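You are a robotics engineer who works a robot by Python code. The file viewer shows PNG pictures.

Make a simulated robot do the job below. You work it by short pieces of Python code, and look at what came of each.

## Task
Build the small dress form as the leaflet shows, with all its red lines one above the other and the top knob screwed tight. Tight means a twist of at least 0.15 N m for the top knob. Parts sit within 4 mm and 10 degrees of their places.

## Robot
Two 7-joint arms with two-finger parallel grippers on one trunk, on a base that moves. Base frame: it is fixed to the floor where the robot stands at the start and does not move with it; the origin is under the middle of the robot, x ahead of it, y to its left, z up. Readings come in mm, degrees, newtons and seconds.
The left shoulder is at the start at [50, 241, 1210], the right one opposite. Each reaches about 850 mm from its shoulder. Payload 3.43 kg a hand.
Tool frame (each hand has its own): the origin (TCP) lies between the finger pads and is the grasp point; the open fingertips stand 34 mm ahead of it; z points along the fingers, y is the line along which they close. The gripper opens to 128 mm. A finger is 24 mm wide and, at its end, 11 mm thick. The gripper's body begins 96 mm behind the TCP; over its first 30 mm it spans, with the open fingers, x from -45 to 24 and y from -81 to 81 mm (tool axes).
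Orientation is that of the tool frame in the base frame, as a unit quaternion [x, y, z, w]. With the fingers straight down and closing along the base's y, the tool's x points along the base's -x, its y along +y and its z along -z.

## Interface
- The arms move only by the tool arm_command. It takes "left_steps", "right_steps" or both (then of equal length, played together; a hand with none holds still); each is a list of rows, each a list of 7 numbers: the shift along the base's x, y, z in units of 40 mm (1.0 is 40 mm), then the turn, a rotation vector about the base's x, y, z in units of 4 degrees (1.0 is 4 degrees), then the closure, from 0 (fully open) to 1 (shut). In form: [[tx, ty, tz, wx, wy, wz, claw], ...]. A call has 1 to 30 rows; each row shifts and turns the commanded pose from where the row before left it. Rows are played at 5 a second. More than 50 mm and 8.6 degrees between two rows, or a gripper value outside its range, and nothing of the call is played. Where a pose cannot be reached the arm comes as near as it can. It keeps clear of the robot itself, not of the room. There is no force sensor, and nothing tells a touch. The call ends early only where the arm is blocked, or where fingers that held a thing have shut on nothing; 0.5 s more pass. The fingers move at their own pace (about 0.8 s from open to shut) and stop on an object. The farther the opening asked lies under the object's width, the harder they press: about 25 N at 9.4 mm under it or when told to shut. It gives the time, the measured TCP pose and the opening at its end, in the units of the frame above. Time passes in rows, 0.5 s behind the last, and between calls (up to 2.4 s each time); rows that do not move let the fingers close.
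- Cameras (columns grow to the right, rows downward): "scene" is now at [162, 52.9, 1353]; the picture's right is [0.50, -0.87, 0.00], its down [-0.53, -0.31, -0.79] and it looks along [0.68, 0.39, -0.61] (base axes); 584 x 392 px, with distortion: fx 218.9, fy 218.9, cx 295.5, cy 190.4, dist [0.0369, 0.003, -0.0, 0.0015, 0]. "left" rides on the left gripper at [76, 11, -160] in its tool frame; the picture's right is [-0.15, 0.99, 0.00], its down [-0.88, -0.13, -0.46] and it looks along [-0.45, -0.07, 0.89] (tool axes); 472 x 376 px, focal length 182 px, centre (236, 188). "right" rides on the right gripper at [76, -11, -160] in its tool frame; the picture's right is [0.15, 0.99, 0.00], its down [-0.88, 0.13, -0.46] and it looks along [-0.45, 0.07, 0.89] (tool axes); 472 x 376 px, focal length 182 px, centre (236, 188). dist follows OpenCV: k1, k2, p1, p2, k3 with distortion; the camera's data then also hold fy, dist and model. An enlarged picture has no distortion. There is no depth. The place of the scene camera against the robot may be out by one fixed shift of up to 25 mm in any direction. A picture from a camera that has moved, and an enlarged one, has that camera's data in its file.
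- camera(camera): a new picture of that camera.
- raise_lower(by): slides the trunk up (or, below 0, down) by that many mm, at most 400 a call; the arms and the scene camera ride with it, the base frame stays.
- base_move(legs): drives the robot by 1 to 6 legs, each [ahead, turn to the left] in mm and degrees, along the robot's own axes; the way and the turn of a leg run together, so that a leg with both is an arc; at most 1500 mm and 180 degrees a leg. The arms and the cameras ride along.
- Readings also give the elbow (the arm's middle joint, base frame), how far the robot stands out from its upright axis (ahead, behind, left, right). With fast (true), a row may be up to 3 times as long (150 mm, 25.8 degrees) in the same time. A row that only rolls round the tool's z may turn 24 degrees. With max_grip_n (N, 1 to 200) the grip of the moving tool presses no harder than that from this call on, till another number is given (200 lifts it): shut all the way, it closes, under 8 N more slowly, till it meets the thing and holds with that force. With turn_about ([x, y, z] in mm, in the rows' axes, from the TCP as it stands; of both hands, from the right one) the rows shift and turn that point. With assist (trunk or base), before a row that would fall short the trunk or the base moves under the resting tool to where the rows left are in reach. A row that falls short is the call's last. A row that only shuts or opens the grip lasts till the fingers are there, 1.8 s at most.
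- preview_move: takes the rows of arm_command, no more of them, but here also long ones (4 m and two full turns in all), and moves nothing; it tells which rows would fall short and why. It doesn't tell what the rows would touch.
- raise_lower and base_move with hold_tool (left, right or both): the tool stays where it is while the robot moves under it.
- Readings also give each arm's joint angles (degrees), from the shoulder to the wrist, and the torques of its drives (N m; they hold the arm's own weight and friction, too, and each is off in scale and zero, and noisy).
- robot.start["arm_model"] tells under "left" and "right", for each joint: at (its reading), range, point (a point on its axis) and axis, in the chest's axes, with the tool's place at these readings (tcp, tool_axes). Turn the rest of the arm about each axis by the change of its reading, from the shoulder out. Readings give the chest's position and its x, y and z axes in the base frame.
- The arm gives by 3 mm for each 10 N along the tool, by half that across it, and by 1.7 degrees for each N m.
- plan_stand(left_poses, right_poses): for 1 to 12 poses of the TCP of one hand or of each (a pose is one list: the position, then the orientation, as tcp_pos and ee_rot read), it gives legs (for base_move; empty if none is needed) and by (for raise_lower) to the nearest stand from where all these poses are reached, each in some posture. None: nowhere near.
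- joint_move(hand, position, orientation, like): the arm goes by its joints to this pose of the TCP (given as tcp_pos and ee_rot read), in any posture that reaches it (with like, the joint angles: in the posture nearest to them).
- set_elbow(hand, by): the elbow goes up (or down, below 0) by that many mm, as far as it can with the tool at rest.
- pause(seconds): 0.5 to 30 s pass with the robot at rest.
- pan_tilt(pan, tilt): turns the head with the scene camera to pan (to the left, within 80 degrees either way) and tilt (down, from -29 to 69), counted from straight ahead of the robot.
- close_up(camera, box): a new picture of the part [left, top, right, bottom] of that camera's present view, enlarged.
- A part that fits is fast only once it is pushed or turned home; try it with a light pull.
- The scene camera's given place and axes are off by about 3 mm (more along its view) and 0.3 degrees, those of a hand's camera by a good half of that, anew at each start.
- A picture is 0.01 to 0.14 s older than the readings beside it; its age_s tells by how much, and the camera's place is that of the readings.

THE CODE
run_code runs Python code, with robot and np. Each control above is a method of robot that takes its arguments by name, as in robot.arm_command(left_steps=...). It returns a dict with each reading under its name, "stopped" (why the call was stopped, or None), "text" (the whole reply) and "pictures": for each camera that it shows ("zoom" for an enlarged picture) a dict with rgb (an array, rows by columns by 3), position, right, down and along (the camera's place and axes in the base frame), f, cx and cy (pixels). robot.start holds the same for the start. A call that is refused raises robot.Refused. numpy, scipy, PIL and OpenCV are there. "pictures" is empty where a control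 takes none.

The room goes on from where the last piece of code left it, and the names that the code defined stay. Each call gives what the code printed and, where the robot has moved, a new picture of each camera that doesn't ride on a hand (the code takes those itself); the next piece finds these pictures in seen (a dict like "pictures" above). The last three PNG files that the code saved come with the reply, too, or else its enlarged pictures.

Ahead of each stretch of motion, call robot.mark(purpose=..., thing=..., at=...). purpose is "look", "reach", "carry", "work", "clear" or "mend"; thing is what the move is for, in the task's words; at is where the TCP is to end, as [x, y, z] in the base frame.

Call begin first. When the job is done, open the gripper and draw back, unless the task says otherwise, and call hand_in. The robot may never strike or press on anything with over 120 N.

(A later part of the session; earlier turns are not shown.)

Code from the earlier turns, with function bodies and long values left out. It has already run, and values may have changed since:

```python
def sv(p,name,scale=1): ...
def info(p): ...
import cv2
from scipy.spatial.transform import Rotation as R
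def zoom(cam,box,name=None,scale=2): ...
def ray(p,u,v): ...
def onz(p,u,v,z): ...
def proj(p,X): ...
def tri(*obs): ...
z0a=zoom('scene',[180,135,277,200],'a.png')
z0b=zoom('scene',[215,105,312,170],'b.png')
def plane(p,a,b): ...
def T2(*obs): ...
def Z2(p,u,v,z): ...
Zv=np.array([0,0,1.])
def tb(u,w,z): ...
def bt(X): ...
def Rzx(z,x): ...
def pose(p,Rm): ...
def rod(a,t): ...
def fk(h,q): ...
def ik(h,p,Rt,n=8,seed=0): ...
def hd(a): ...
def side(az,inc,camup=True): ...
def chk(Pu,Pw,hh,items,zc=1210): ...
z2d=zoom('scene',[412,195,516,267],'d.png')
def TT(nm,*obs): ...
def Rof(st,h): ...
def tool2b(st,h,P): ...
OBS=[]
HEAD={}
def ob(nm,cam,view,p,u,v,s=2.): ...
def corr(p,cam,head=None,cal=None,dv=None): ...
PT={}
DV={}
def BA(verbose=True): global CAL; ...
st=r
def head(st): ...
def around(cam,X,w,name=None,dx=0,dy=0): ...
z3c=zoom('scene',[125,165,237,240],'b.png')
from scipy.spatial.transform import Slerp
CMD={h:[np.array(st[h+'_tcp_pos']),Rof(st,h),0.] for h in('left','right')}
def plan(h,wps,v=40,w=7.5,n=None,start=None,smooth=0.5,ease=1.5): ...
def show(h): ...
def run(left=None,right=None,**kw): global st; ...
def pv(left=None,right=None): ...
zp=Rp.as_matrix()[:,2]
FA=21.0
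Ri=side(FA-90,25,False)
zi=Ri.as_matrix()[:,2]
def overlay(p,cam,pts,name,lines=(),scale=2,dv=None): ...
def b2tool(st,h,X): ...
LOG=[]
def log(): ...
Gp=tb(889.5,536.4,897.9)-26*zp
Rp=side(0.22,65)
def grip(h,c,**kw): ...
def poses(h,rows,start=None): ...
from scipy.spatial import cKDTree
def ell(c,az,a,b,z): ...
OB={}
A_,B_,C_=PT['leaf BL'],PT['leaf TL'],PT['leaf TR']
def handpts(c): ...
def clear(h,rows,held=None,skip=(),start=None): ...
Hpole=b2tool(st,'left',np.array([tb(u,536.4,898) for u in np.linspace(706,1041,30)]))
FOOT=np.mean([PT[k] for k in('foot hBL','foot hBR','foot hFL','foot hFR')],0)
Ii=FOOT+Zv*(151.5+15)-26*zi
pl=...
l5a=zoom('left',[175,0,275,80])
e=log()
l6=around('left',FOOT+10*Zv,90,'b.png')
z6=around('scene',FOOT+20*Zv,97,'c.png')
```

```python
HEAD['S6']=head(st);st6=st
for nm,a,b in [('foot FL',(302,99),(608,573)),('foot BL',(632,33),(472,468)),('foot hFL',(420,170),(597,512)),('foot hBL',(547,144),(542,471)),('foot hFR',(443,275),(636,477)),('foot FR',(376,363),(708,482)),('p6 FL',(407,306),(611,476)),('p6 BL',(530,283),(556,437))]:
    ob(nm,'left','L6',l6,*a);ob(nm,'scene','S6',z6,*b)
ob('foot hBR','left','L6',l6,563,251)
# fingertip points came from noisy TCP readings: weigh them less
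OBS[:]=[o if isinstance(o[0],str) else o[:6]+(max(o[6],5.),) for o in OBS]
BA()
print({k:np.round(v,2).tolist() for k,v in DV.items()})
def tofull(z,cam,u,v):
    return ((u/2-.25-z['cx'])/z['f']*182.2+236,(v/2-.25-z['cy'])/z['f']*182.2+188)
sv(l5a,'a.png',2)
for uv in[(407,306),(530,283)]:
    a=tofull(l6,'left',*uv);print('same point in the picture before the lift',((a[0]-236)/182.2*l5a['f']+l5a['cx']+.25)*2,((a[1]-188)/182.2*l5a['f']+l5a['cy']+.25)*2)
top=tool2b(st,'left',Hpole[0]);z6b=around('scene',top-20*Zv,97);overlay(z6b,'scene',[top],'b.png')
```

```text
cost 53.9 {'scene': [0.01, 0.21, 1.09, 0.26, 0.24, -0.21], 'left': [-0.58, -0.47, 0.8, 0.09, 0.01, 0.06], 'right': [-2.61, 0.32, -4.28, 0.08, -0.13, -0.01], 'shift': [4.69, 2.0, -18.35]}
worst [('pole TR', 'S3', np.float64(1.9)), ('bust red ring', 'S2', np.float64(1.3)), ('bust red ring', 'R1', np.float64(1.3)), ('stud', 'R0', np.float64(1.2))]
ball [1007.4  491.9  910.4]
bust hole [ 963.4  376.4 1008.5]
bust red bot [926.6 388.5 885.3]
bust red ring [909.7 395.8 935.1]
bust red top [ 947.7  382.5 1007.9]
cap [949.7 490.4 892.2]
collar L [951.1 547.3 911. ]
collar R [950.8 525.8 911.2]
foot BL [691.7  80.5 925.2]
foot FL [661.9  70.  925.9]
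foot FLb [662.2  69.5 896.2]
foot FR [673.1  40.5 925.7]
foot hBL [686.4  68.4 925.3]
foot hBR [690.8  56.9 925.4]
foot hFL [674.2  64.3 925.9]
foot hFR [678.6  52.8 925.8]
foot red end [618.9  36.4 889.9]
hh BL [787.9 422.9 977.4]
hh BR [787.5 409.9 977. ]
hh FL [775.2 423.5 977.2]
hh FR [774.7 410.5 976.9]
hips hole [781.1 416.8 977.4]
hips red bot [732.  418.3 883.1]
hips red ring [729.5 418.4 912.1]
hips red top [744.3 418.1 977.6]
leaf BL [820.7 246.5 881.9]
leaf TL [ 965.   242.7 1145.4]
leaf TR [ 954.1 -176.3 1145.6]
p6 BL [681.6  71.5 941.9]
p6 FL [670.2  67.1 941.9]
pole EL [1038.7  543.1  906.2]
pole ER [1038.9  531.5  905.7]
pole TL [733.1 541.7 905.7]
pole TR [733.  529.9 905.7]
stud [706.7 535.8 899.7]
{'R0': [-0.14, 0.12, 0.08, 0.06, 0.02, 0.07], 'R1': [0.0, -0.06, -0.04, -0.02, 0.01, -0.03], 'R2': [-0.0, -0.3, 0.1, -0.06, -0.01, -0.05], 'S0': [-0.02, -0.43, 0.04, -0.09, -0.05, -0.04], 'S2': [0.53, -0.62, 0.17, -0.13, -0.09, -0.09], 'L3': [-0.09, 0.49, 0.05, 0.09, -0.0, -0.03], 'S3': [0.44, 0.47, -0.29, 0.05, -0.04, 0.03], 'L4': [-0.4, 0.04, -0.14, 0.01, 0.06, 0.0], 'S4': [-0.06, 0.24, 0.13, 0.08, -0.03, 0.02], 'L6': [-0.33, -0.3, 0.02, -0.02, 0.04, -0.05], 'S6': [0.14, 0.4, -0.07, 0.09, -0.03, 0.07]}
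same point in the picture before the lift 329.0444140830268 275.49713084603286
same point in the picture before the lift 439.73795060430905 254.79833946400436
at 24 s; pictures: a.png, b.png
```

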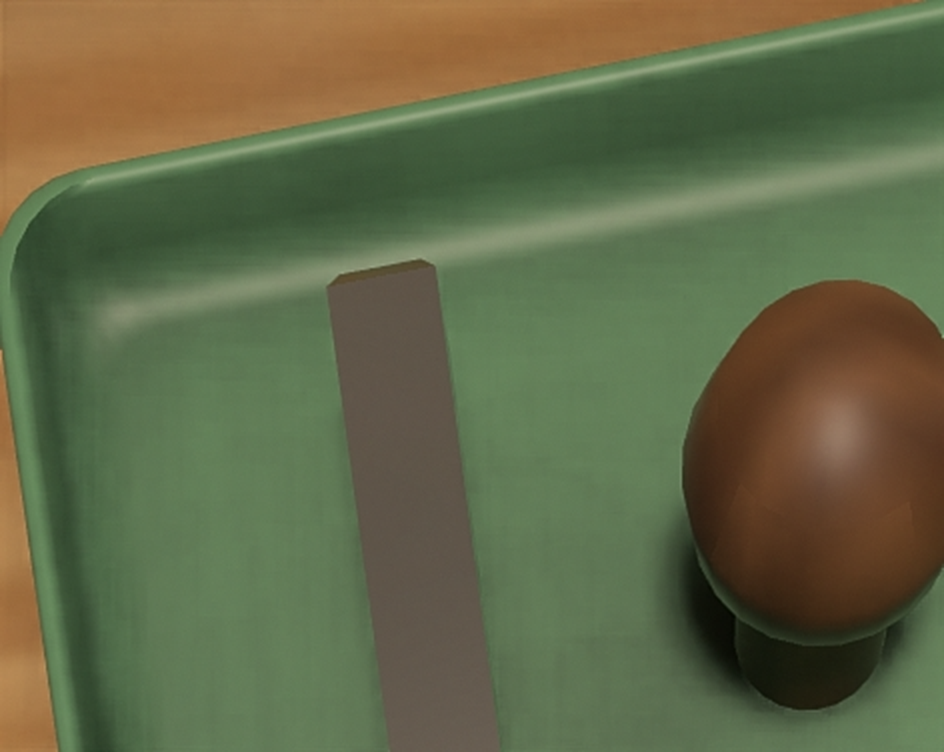

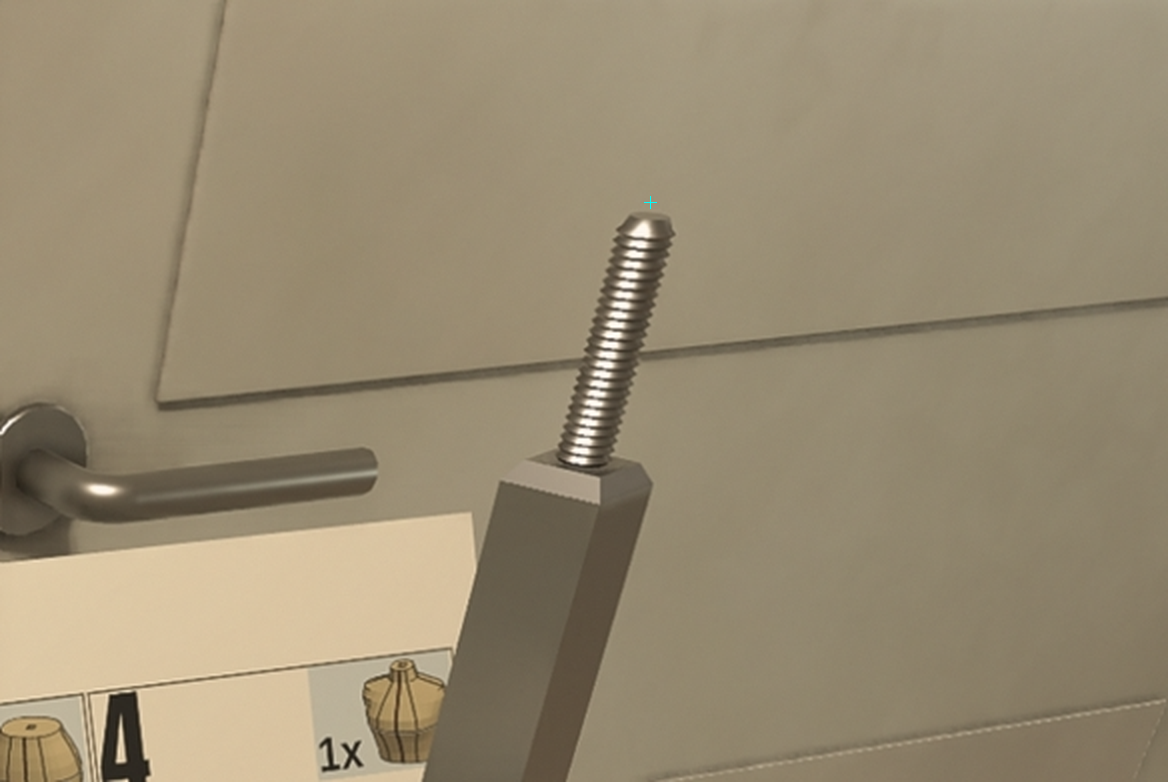

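```python
FOOT=np.mean([PT[k] for k in('foot hBL','foot hBR','foot hFL','foot hFR')],0)
endc=(PT['p6 BL']+PT['p6 FL'])/2+6*hd(FA-90)
def about(h,c,rv,d):
    q=R.from_rotvec(np.radians(rv));return (c+q.apply(CMD[h][0]-c)+d,q*CMD[h][1],None)
d=FOOT-endc;d[2]=-11.5
rv=np.cross(hd(FA-90),Zv)*0.4   # top goes back toward the hand
print(bt(d),bt(R.from_rotvec(np.radians(rv)).apply(Zv*300)))
run(left=plan('left',[about('left',endc,rv,d)],n=2));e=log()
l7=around('left',FOOT+5*Zv,79,'a.png');z7=around('scene',FOOT+10*Zv,97,'b.png')
```

```text
[  4.4  -3.1 -11.5] [ -0.8   2.  300. ]
left t 25.3 tcp [ 676.4   79.9 1090.4] err [-1.5 -0.3  0.1] [0.3 0.1 0.2] open 11.1 q [-56.9, 138.7, 50.4, 139.2, 19.2, -61.3, 110.2] tq [10.29, 1.89, 4.82, -1.58, -1.12, -0.48, -0.2] elbow [ 782.2  471.6 1330.7] chest z 1208.8
at 25 s; pictures: scene, a.png, b.png
```

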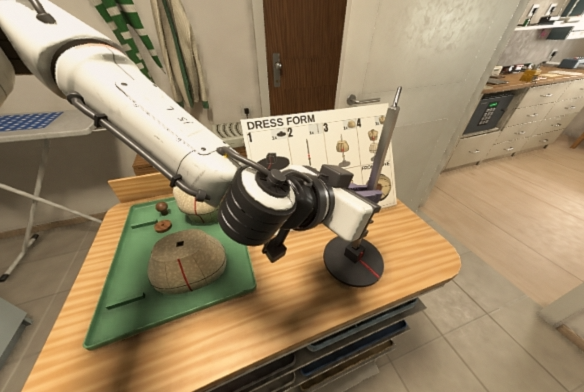

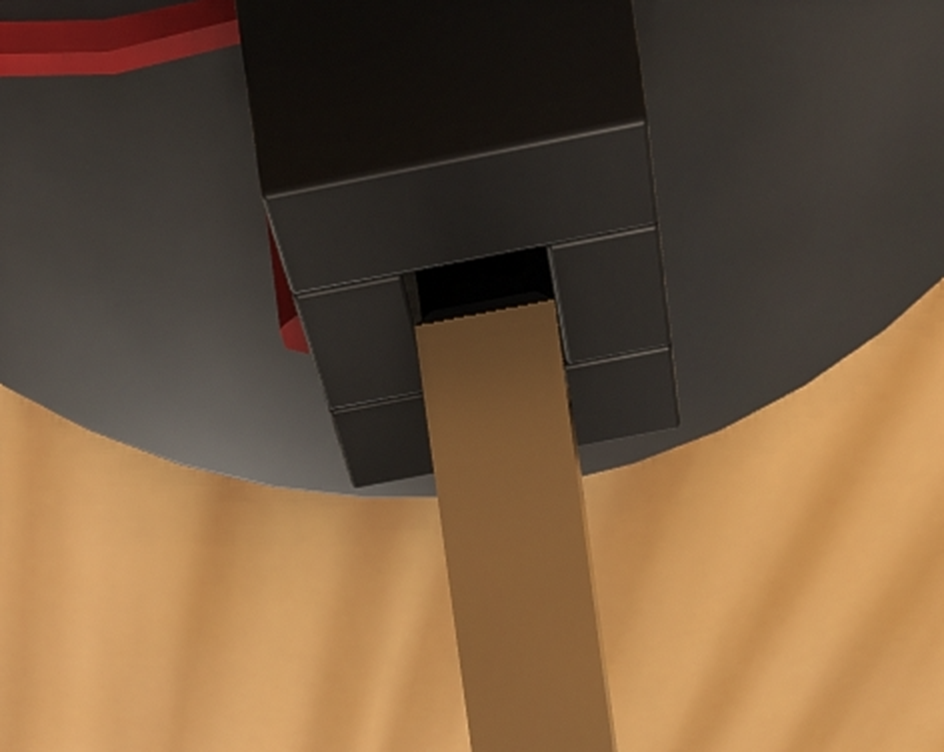

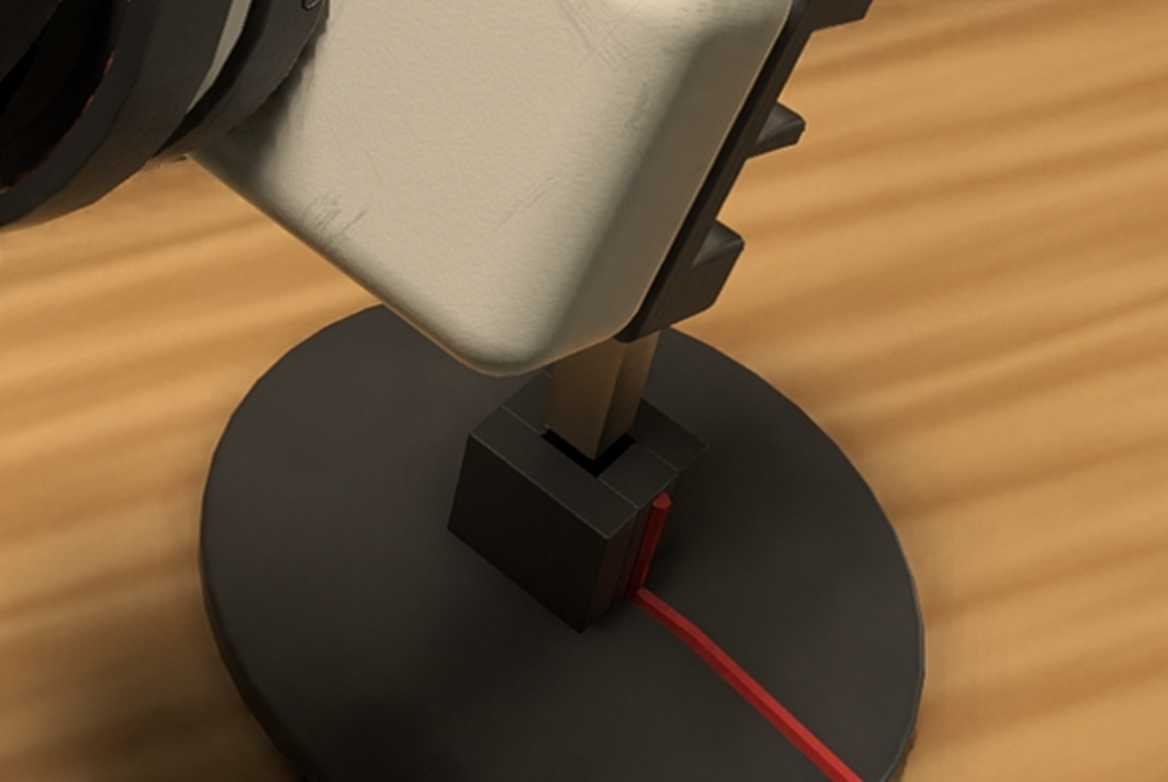

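```python
def reg(p,cam,pts):
    c=corr(p,cam,head(st));r_=np.array([np.array(uv)/2-.25-proj(c,PT[k] if isinstance(k,str) else k)[0] for k,uv in pts]);m=r_.mean(0)
    c['cx']+=m[0];c['cy']+=m[1];print('reg',cam,np.round(m*2,1),np.round((r_-m).std(0)*2,1));return c
cl=reg(l7,'left',[('foot FL',(264,197)),('foot BL',(646,121)),('foot hFL',(402,275)),('foot hBL',(549,245)),('foot FR',(355,488))])
cs=reg(z7,'scene',[('foot FL',(607,539)),('foot BL',(470,433)),('foot hFL',(596,477)),('foot hBL',(540,435)),('foot hFR',(636,442))])
a=T2((cl,415,326),(cs,596,460));b=T2((cl,554,299),(cs,543,422));print(a,b)
endc=(a[0]+b[0])/2+6*hd(FA-90);print(bt(endc-FOOT))
print('camera moved',bt(np.array(l7['position'])-l6['position']))
def cam2b(p,X): return np.array(p['position'])+np.array([p['right'],p['down'],p['along']]).T@X
def b2cam(p,X): return np.array([p['right'],p['down'],p['along']])@(X-np.array(p['position']))
X=cam2b(l7,b2cam(l6,(PT['p6 BL']+PT['p6 FL'])/2+6*hd(FA-90)));print('by the hand motion',bt(X-FOOT))
```

```text
reg left [18.2 -4. ] [1.1 0.7]
reg scene [7.7 1.5] [0.8 0.5]
(array([643.4, 212.8, 930.7]), [0.1, 0.1]) (array([653.2, 219.6, 930.7]), [0.0, 0.0])
[-0.3  1.   5.1]
camera moved [  5.8  -3.2 -12.3]
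by the hand motion [ 1.2 -0.1  3.9]
at 25 s; pictures: none, as the robot has not moved
```

```python
def shift(h,*ds,**kw):
    p=CMD[h][0];w=[]
    for d in ds: p=p+d;w.append((p,None,None))
    return plan(h,w,**kw)
run(left=shift('left',tb(.3,-.8,-2),tb(0,0,-10),n=4,smooth=0));e=log()
l8=around('left',FOOT+5*Zv,79,'a.png');z8=around('scene',FOOT+10*Zv,97,'b.png')
```

```text
left t 26.4 tcp [ 678.5   80.3 1077.5] err [ 0.3  0.8 -0.8] [-0.2  0.1 -0.1] open 11.1 q [-59.6, 138.7, 49.7, 138.9, 15.5, -62.1, 111.4] tq [10.13, 1.56, 4.28, -0.94, -0.54, -0.54, -0.26] elbow [ 788.8  464.9 1321.6] chest z 1208.8
at 26 s; pictures: scene, a.png, b.png
```

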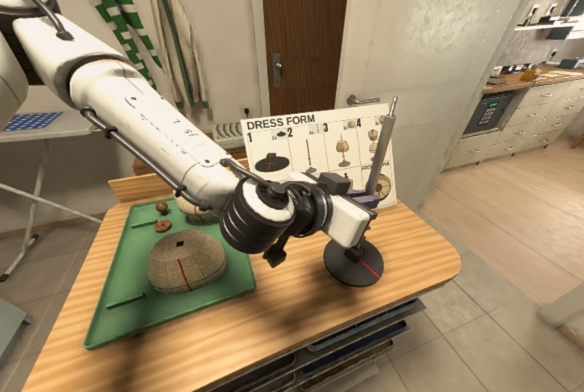

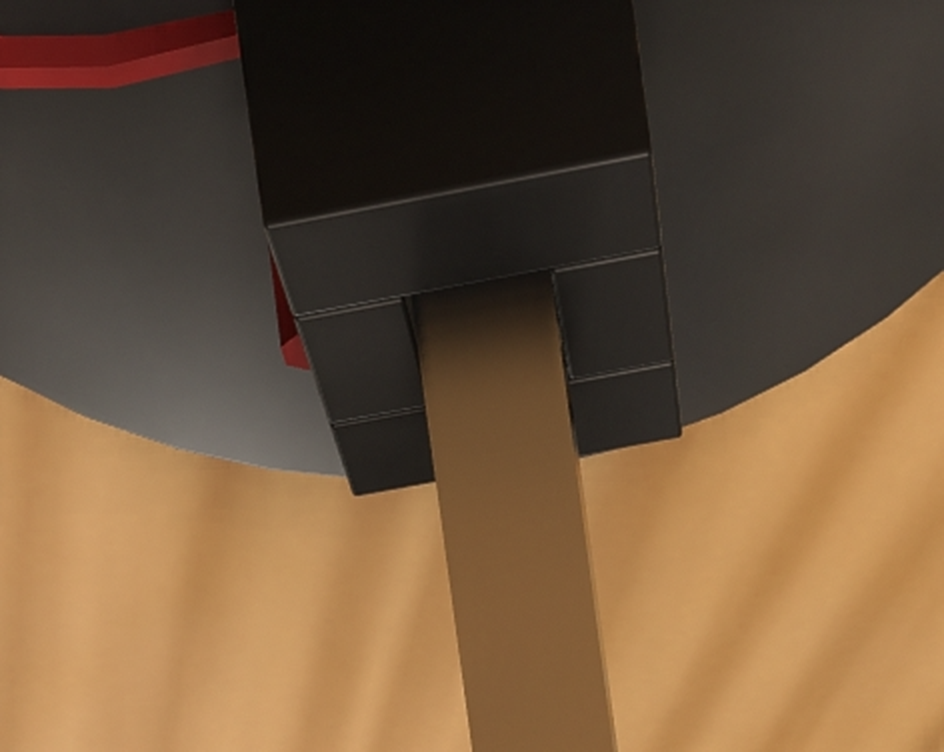

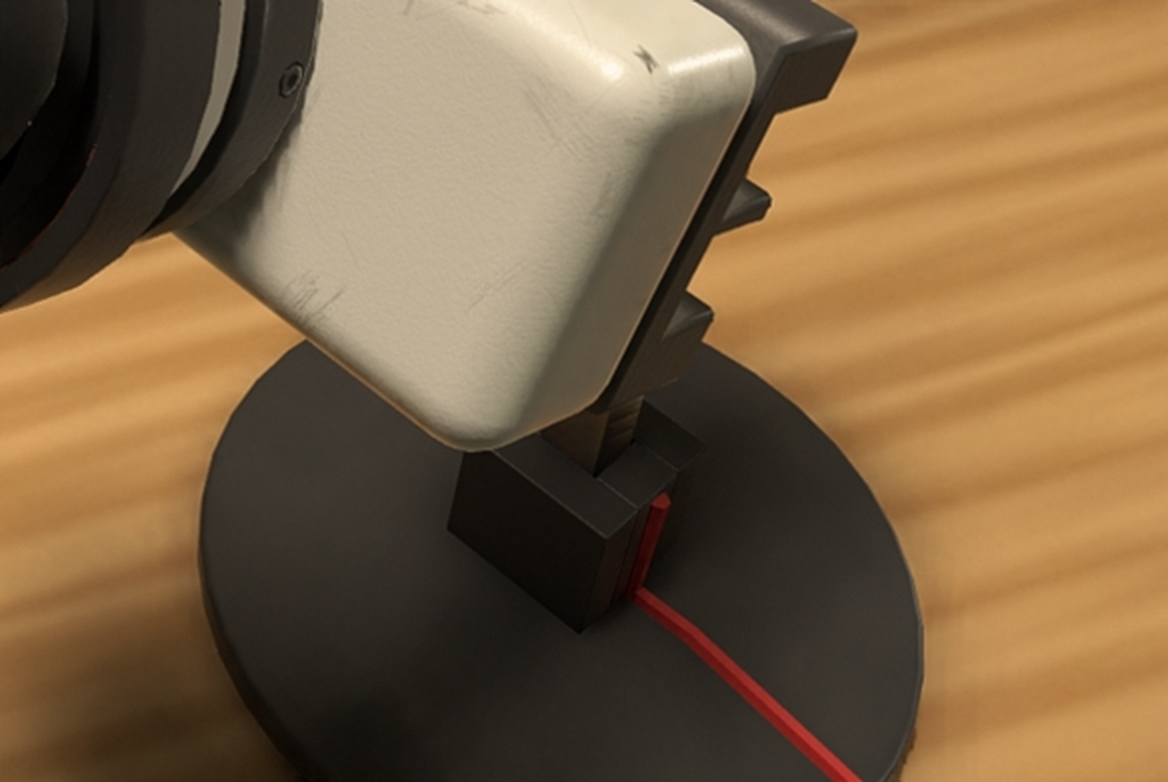

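```python
def jac(h,q):
    x,Rm,_=fk(h,q);J=[]
    for i in range(7):
        q2=np.array(q,float);q2[i]+=0.01;x2,R2_,_=fk(h,q2);J.append(np.r_[(x2-x)/1000,R.from_matrix(R2_@Rm.T).as_rotvec()]/np.radians(0.01))
    return np.array(J).T
def force(h,s0,s1=None):
    s1=s1 or st;J=jac(h,s1[h+'_joint angles']);dt=np.array(s1[h+'_joint torques'])-s0[h+'_joint torques'];w=1/np.array([.5,.5,.35,.35,.15,.12,.1])
    F=np.linalg.lstsq(J[:3].T*w[:,None],dt*w,rcond=None)[0];return bt(np.array(st['chest axes']).T@F)
s8=st;c8=zoom('left',[186,70,265,133])
pl=shift('left',tb(0,0,-23.5),n=6);x=pv(pl[0])
if x['text'].startswith('every'):
    robot.mark(purpose='work',thing='pole',at=pl[1][0].round(1).tolist())
    run(left=pl);e=log();print('force of hand',force('left',s8))
    c9=zoom('left',[186,70,265,133])
    def side2(ps,name,scale=1): sv({'rgb':np.hstack([p['rgb'] for p in ps])},name,scale)
    side2([c8,c9],'a.png');sv(e['left'],'b.png',2)
```

```text
6 rows: every row is in reach
left t 27.9 tcp [ 676.6   80.1 1056.1] err [-1.7  0.6  1.3] [-0.2 -0.2 -0.1] open 11.1 q [-63.8, 139.6, 48.6, 138.0, 10.5, -63.8, 113.0] tq [7.68, 0.92, 2.19, 0.06, 0.01, -0.38, -0.22] elbow [ 790.9  457.5 1306.2] chest z 1208.9  
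force of hand [-0.2  2.9 -3.1]
at 28 s; pictures: scene, a.png, b.png
```

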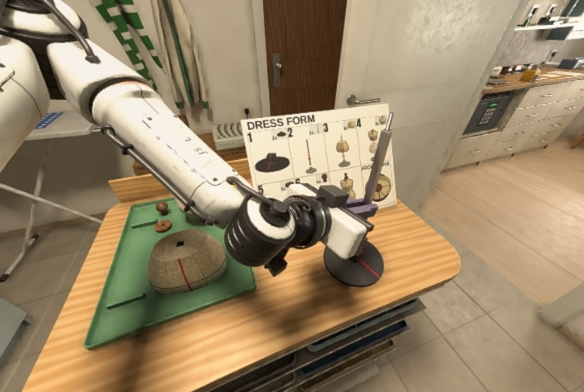

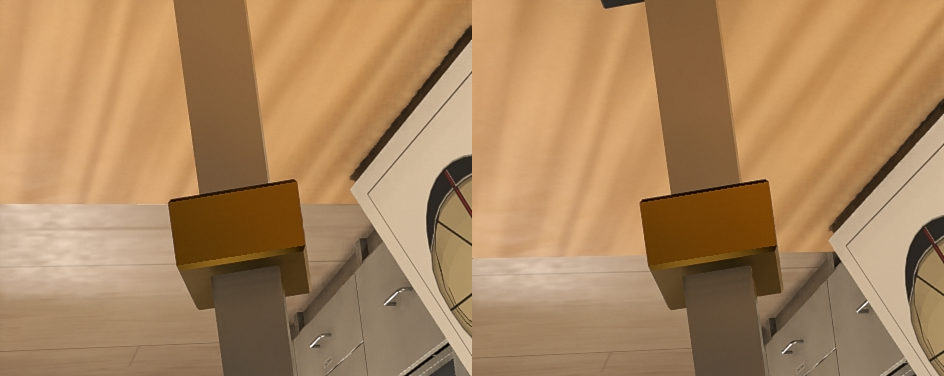

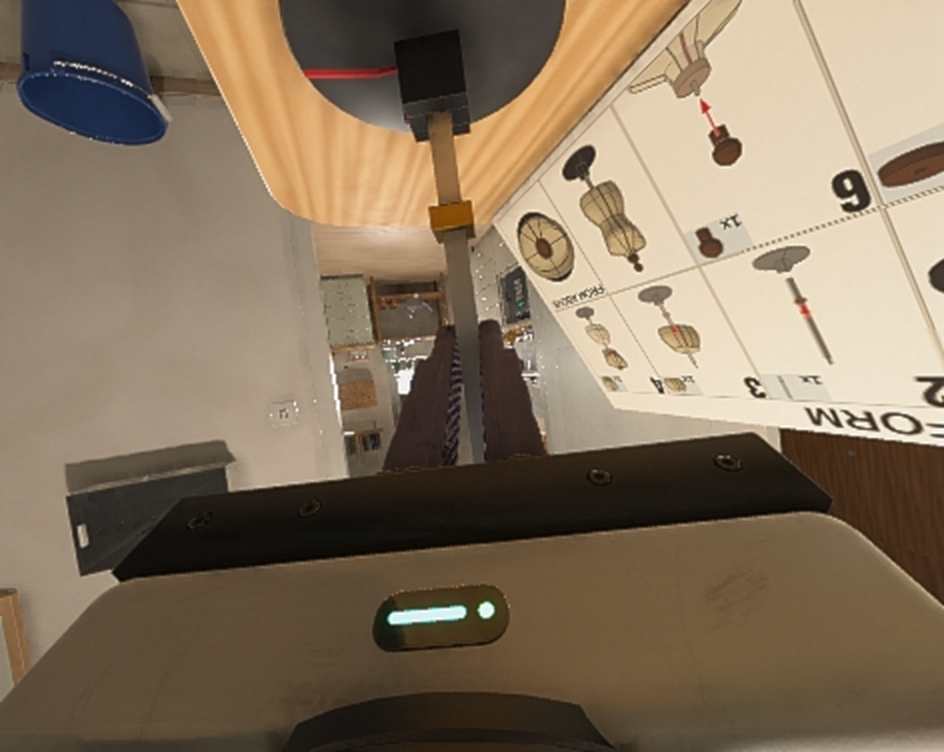

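```python
d9=zoom('left',[170,45,270,125])
pl=shift('left',tb(0,0,-3.5),n=2);x=pv(pl[0])
run(left=pl);e=log();print('force of hand',force('left',s8))
d10=zoom('left',[170,45,270,125]);side2([d9,d10],'a.png',1.5)
```

```text
2 rows: every row is in reach
left t 28.5 tcp [ 676.5   80.5 1056. ] err [-1.8  1.1  4.7] [-0.4 -0.2  0.1] open 11.1 q [-64.0, 139.4, 48.6, 138.1, 10.1, -63.8, 113.1] tq [6.09, 1.3, -0.04, -0.24, 1.11, 0.18, -0.32] elbow [ 791.1  457.2 1304. ] chest z 1210.2  
force of hand [ 0.7  0.4 -9.7]
at 29 s; pictures: scene, a.png
```

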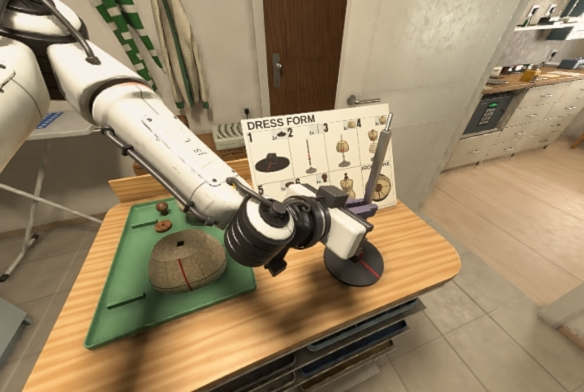

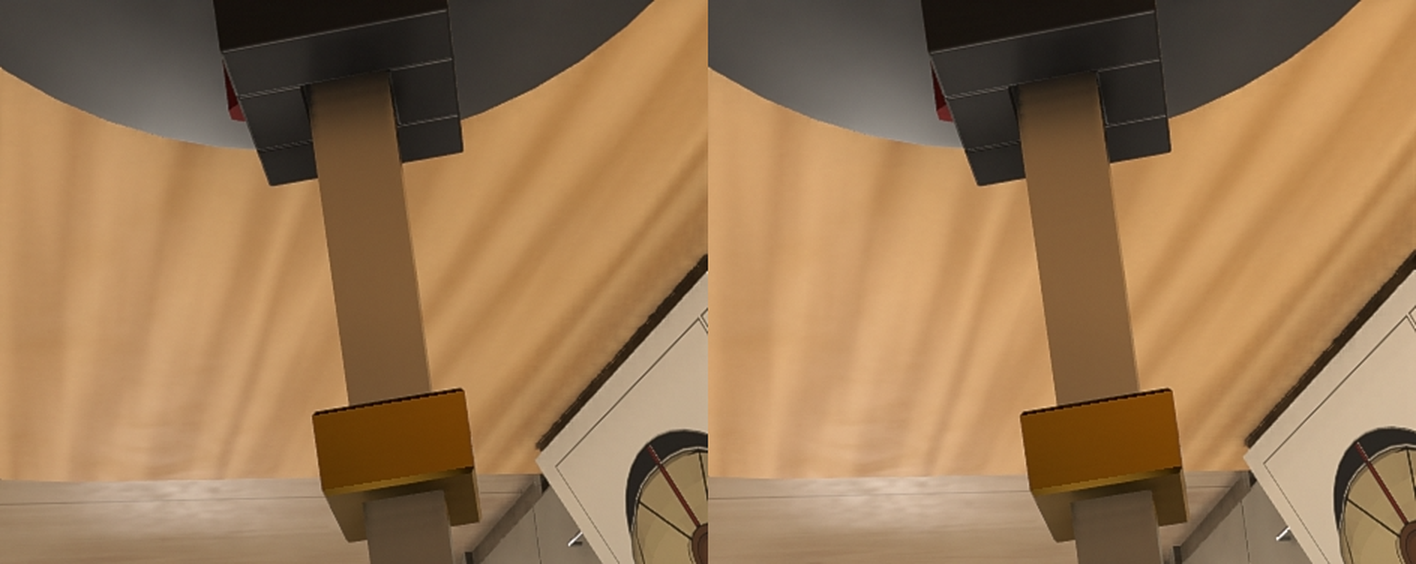

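```python
def onplane(p,u,v,X0,n):
    o,d=ray(p,u/2-.25,v/2-.25);return o+d*((X0-o)@n)/(d@n)
k=4/3
c=reg(d10,'left',[('foot FL',(220*k,50*k)),('foot BL',(448*k,11*k))])
n_=hd(FA+90)
print([bt(onplane(c,u*k,v*k,FOOT+11*n_,n_)-FOOT) for u,v in[(321,492),(473,468)]], 'collar top from the lower end', bt(PT['pole EL']-PT['collar L']))
run(left=shift('left',tb(0,0,-4.5),n=2));e=log();print('force of hand',force('left',s8))
d11=zoom('left',[170,45,270,125]);side2([d10,d11],'a.png',1.5)
```

```text
reg left [12.8  0.4] [0.4 3.3]
[array([-14.4,   6.3,  58.8]), array([ 6. , 14.1, 59. ])] collar top from the lower end [87.5 -4.2 -4.8]
left t 29.1 tcp [ 676.5   81.1 1056. ] err [-1.8  1.7  9.2] [-0.9 -0.5 -0. ] open 11.2 q [-64.6, 139.5, 48.5, 138.1, 8.9, -64.5, 113.4] tq [2.05, 2.7, -2.59, 0.84, 2.22, 0.75, -0.14] elbow [ 789.7  456.9 1306.5] chest z 1210.2  
force of hand [ -0.    1.2 -16.3]
at 29 s; pictures: scene, a.png
```

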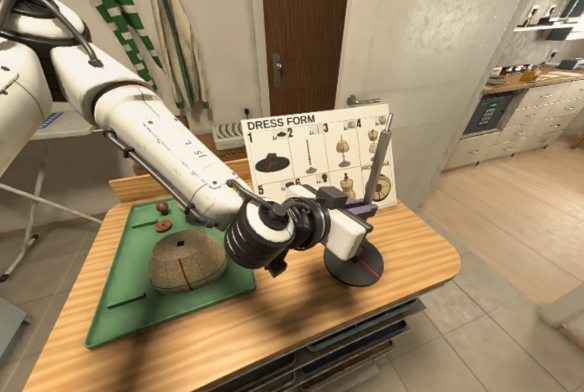

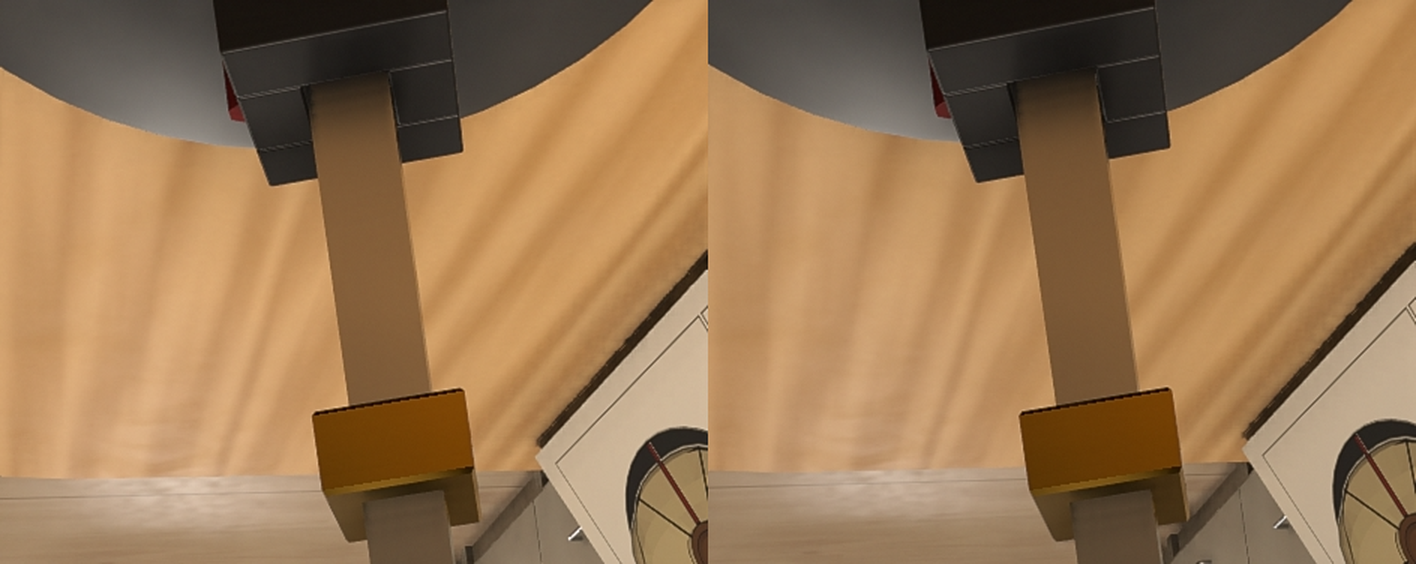

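```python
run(left=shift('left',tb(0,0,12.5),n=3));e=log();print('force of hand',force('left',s8))
d12=zoom('left',[170,45,270,125]);side2([d9,d12],'a.png',1.5)
```

```text
left t 30.2 tcp [ 678.1   79.7 1058.1] err [-0.1  0.3 -1.2] [-0.2 -0.   0.1] open 11.1 q [-63.8, 139.4, 48.7, 138.2, 10.5, -63.9, 113.0] tq [11.38, 0.85, 4.88, 0.2, -0.63, -0.6, -0.24] elbow [ 789.9  456.7 1307.3] chest z 1208.6  
force of hand [-1.6  4.7  3.3]
at 30 s; pictures: scene, a.png
```

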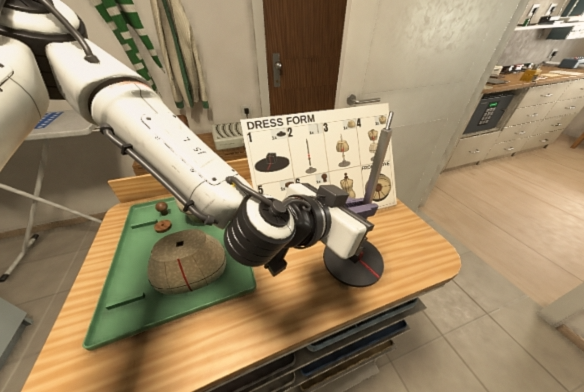

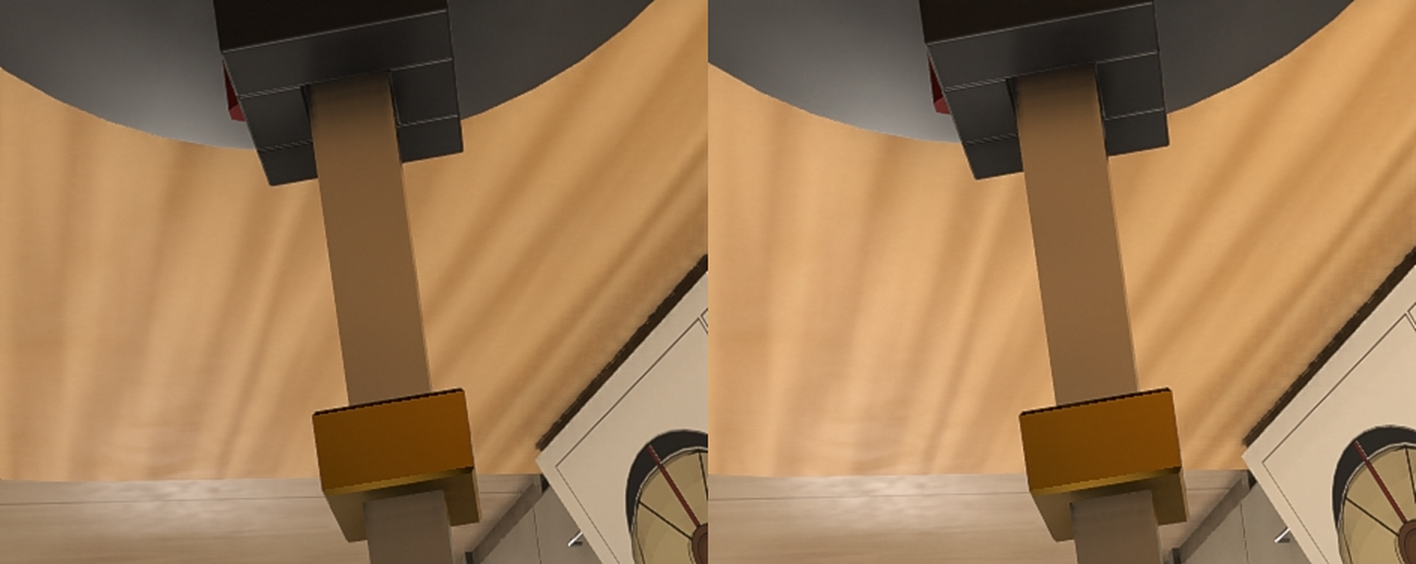

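```python
sv(e['left'],'c.png',2)
lz=zoom('left',[350,50,440,122],'a.png')
lz2=zoom('left',[305,50,384,113],'b.png')
```

```text
at 30 s; pictures: c.png, a.png, b.png
```

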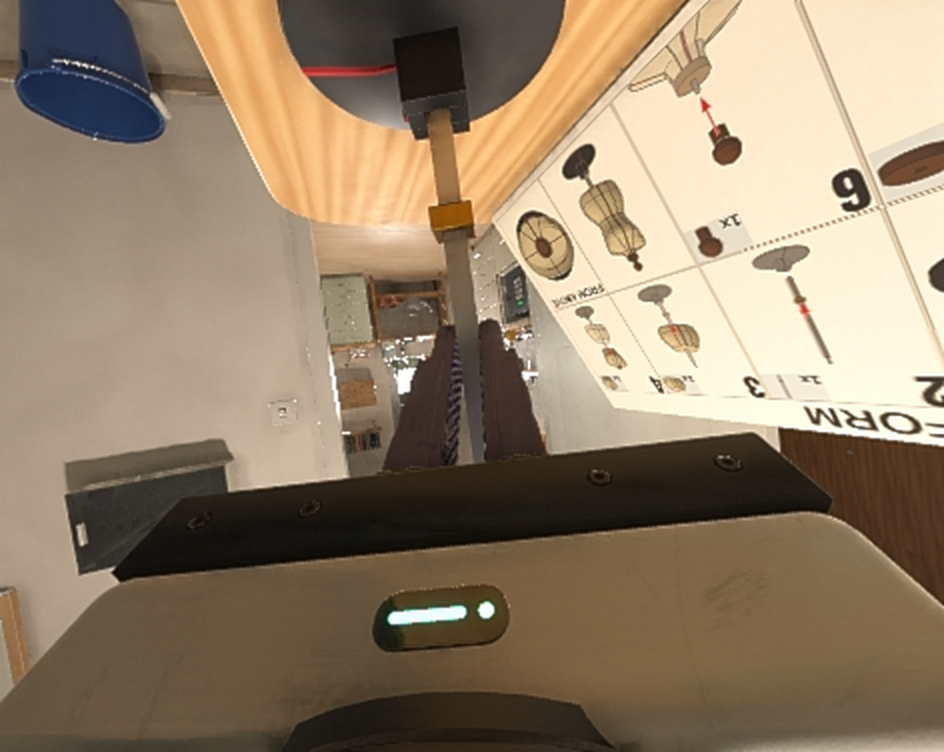

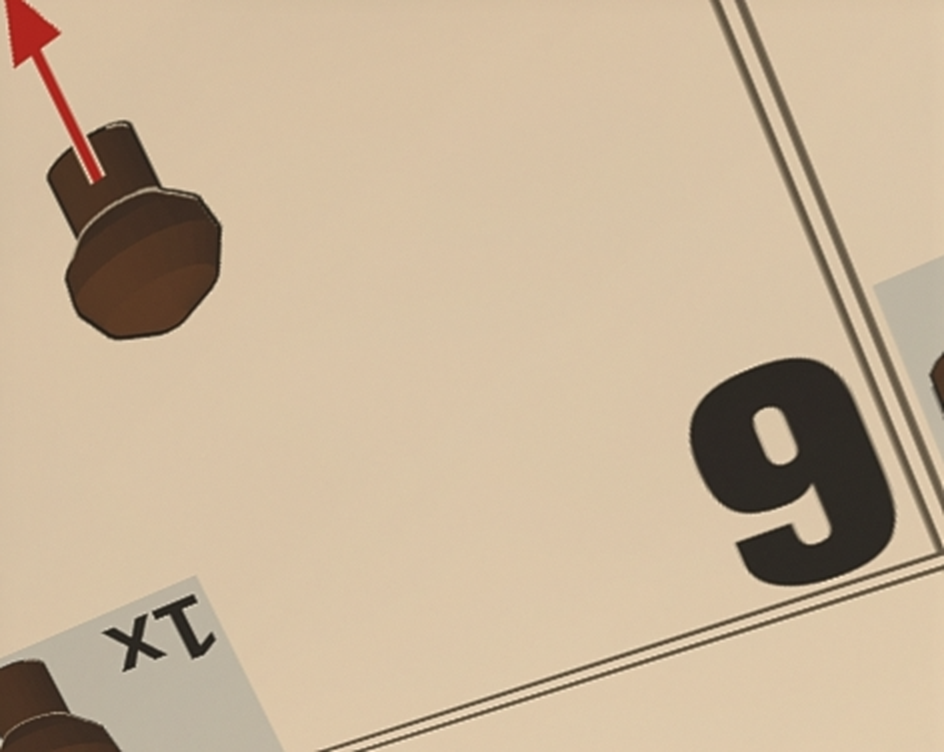

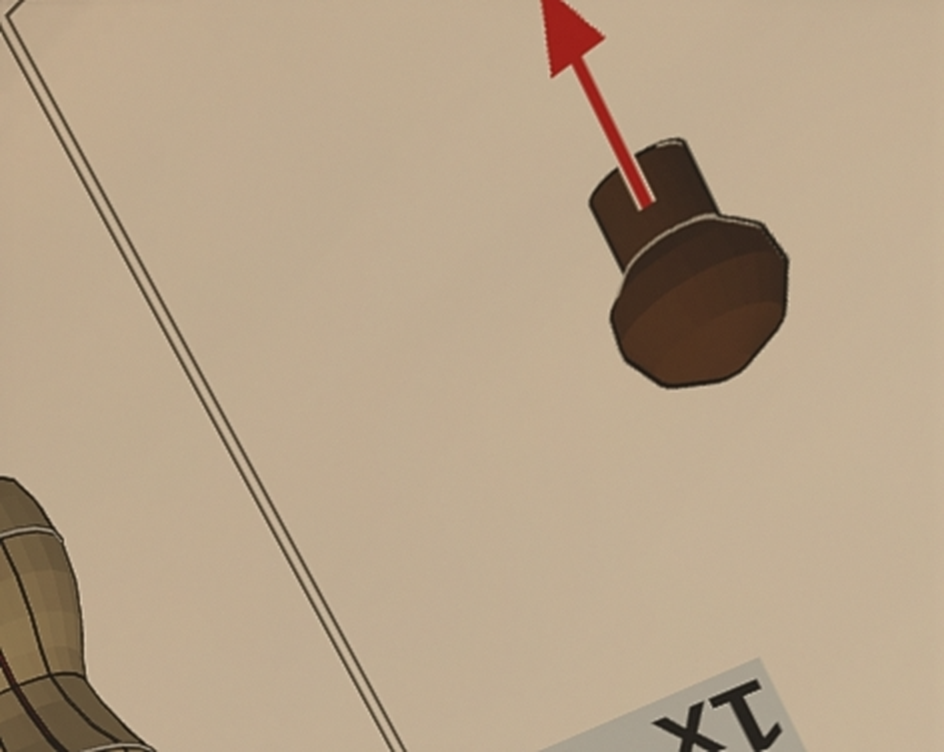

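```python
lz=zoom('left',[296,130,375,193])
c=corr(lz,'left');A_,B_,C_=PT['leaf BL'],PT['leaf TL'],PT['leaf TR']
ex=(C_-B_)/np.linalg.norm(C_-B_);ey=(A_-B_)/np.linalg.norm(A_-B_)
src=np.array([[215,55],[300,55],[300,165],[215,165]],float)
uv=proj(c,B_+src[:,:1]*ex+src[:,1:]*ey);sc=10
Hm=cv2.getPerspectiveTransform(uv.astype('f'),((src-src[0])*sc).astype('f'))
sv({'rgb':cv2.warpPerspective(np.asarray(lz['rgb']).astype(np.uint8),Hm,(85*sc,110*sc),flags=cv2.INTER_CUBIC)},'a.png')
```

```text
at 30 s; pictures: a.png
```

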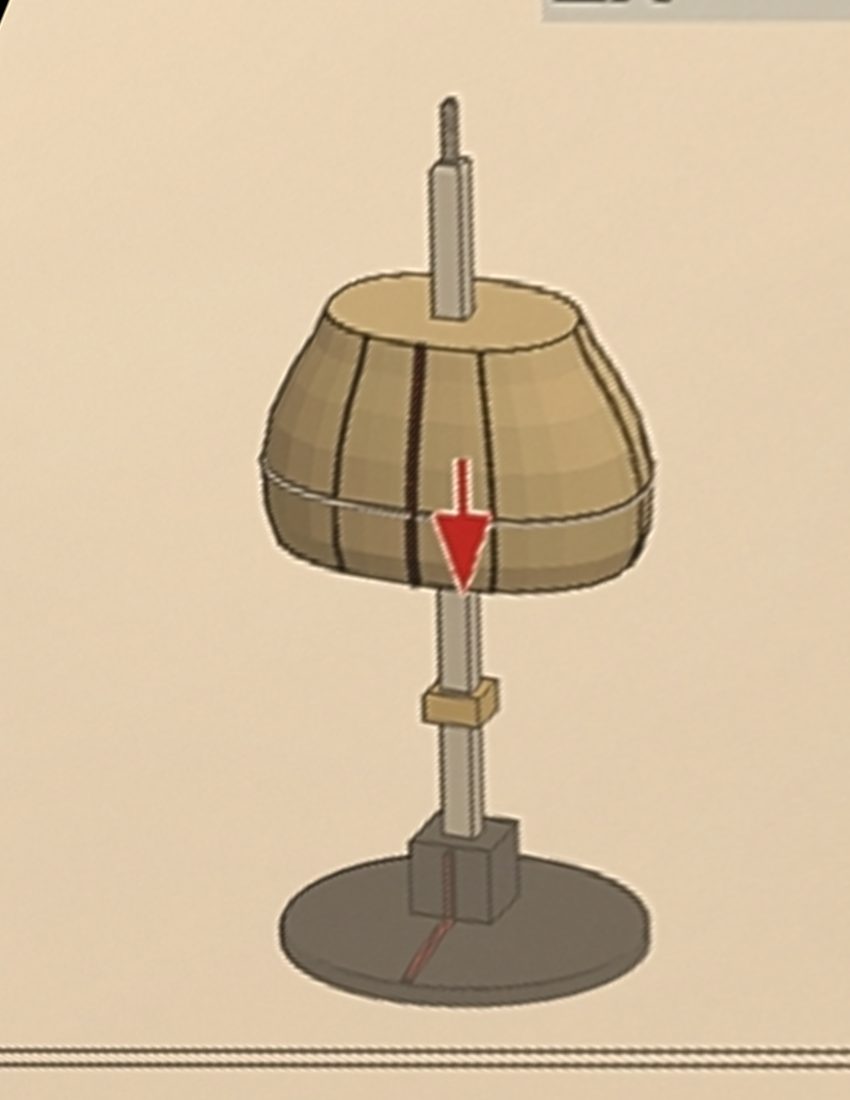

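```python
run(left=shift('left',tb(0,0,-4.5),n=2));e=log();print('force of hand',force('left',s8))
d13=zoom('left',[170,45,270,125]);side2([d9,d13],'a.png',1.5)
HA=-2.2;BA_=-19.7
c0a=corr(z0a,'scene',0,dv=DV['S0']);c0b=corr(z0b,'scene',0,dv=DV['S0'])
def loc(X,O,az): d=X-O;return np.round([d@hd(az),d@hd(az+90),d[2]],1).tolist()
print('hips front',[loc(onplane(c0a,u,v,PT['hips hole'],hd(HA+90)),PT['hips hole'],HA) for u,v in[(600,228),(600,290),(601,350),(605,405),(612,452),(621,495),(635,530)]])
print('bust front',[loc(onplane(c0b,u,v,PT['bust hole'],hd(BA_+90)),PT['bust hole'],BA_) for u,v in[(581,239),(581,289),(566,330),(545,380),(521,440),(520,487),(551,527),(565,562),(572,598)]])
c3c=corr(z3c,'scene',HEAD['S3'],dv=DV['S3']);c2d=corr(z2d,'scene',HEAD['S2'],dv=DV['S2'])
for nm,a,b in[('L shoulder',(504,235),(305,71)),('R shoulder',(1022,233),(975,448)),('R neck base',(843,196),(762,268))]:
    X,er=T2((c3c,*a),(c2d,*b));print(nm,loc(X,PT['bust hole'],BA_),er)
zc=around('scene',np.array(e['left']['position']),97)
bx=lambda x0,x1,y0,y1,z0,z1:[[[x0,y0,z0],[x1,y0,z0],[x1,y1,z0],[x0,y1,z0],[x0,y0,z0],[x0,y0,z1],[x1,y0,z1],[x1,y1,z1],[x0,y1,z1],[x0,y0,z1]],[[x1,y0,z0],[x1,y0,z1]],[[x1,y1,z0],[x1,y1,z1]],[[x0,y1,z0],[x0,y1,z1]]]
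overlay(zc,'scene',[np.array(e['left']['position'])],'b.png',[tool2b(st,'left',np.array(l,float)) for l in bx(55,102,-25,45,-145,-195)])
```

```text
left t 30.8 tcp [ 677.1   80.2 1056.3] err [-1.2  0.7  1.5] [-0.4 -0.2  0.1] open 11.1 q [-64.1, 139.6, 48.7, 138.1, 10.1, -64.2, 113.1] tq [7.79, 1.73, 2.29, 0.61, 0.08, -0.24, -0.16] elbow [ 789.4  455.2 1302.8] chest z 1208.8  
force of hand [-1.2  3.8 -2.9]
hips front [[-37.0, 0.0, 0.4], [-42.4, 0.0, -16.5], [-47.2, 0.0, -33.3], [-50.3, -0.0, -49.9], [-51.5, 0.0, -65.3], [-51.4, -0.0, -80.4], [-48.3, -0.0, -94.9]]
bust front [[-18.3, -0.0, -0.1], [-20.2, -0.0, -16.5], [-28.8, -0.0, -27.8], [-40.5, 0.0, -41.4], [-54.0, 0.0, -57.8], [-56.7, 0.0, -73.8], [-44.3, -0.0, -93.6], [-39.3, 0.0, -109.0], [-37.6, 0.0, -123.8]]
L shoulder [0.6, 66.2, -28.5] [0.1, 0.1]
R shoulder [-0.3, -66.2, -27.8] [0.1, 0.1]
R neck base [0.0, -23.3, -16.1] [0.3, 0.3]
at 31 s; pictures: scene, a.png, b.png
```

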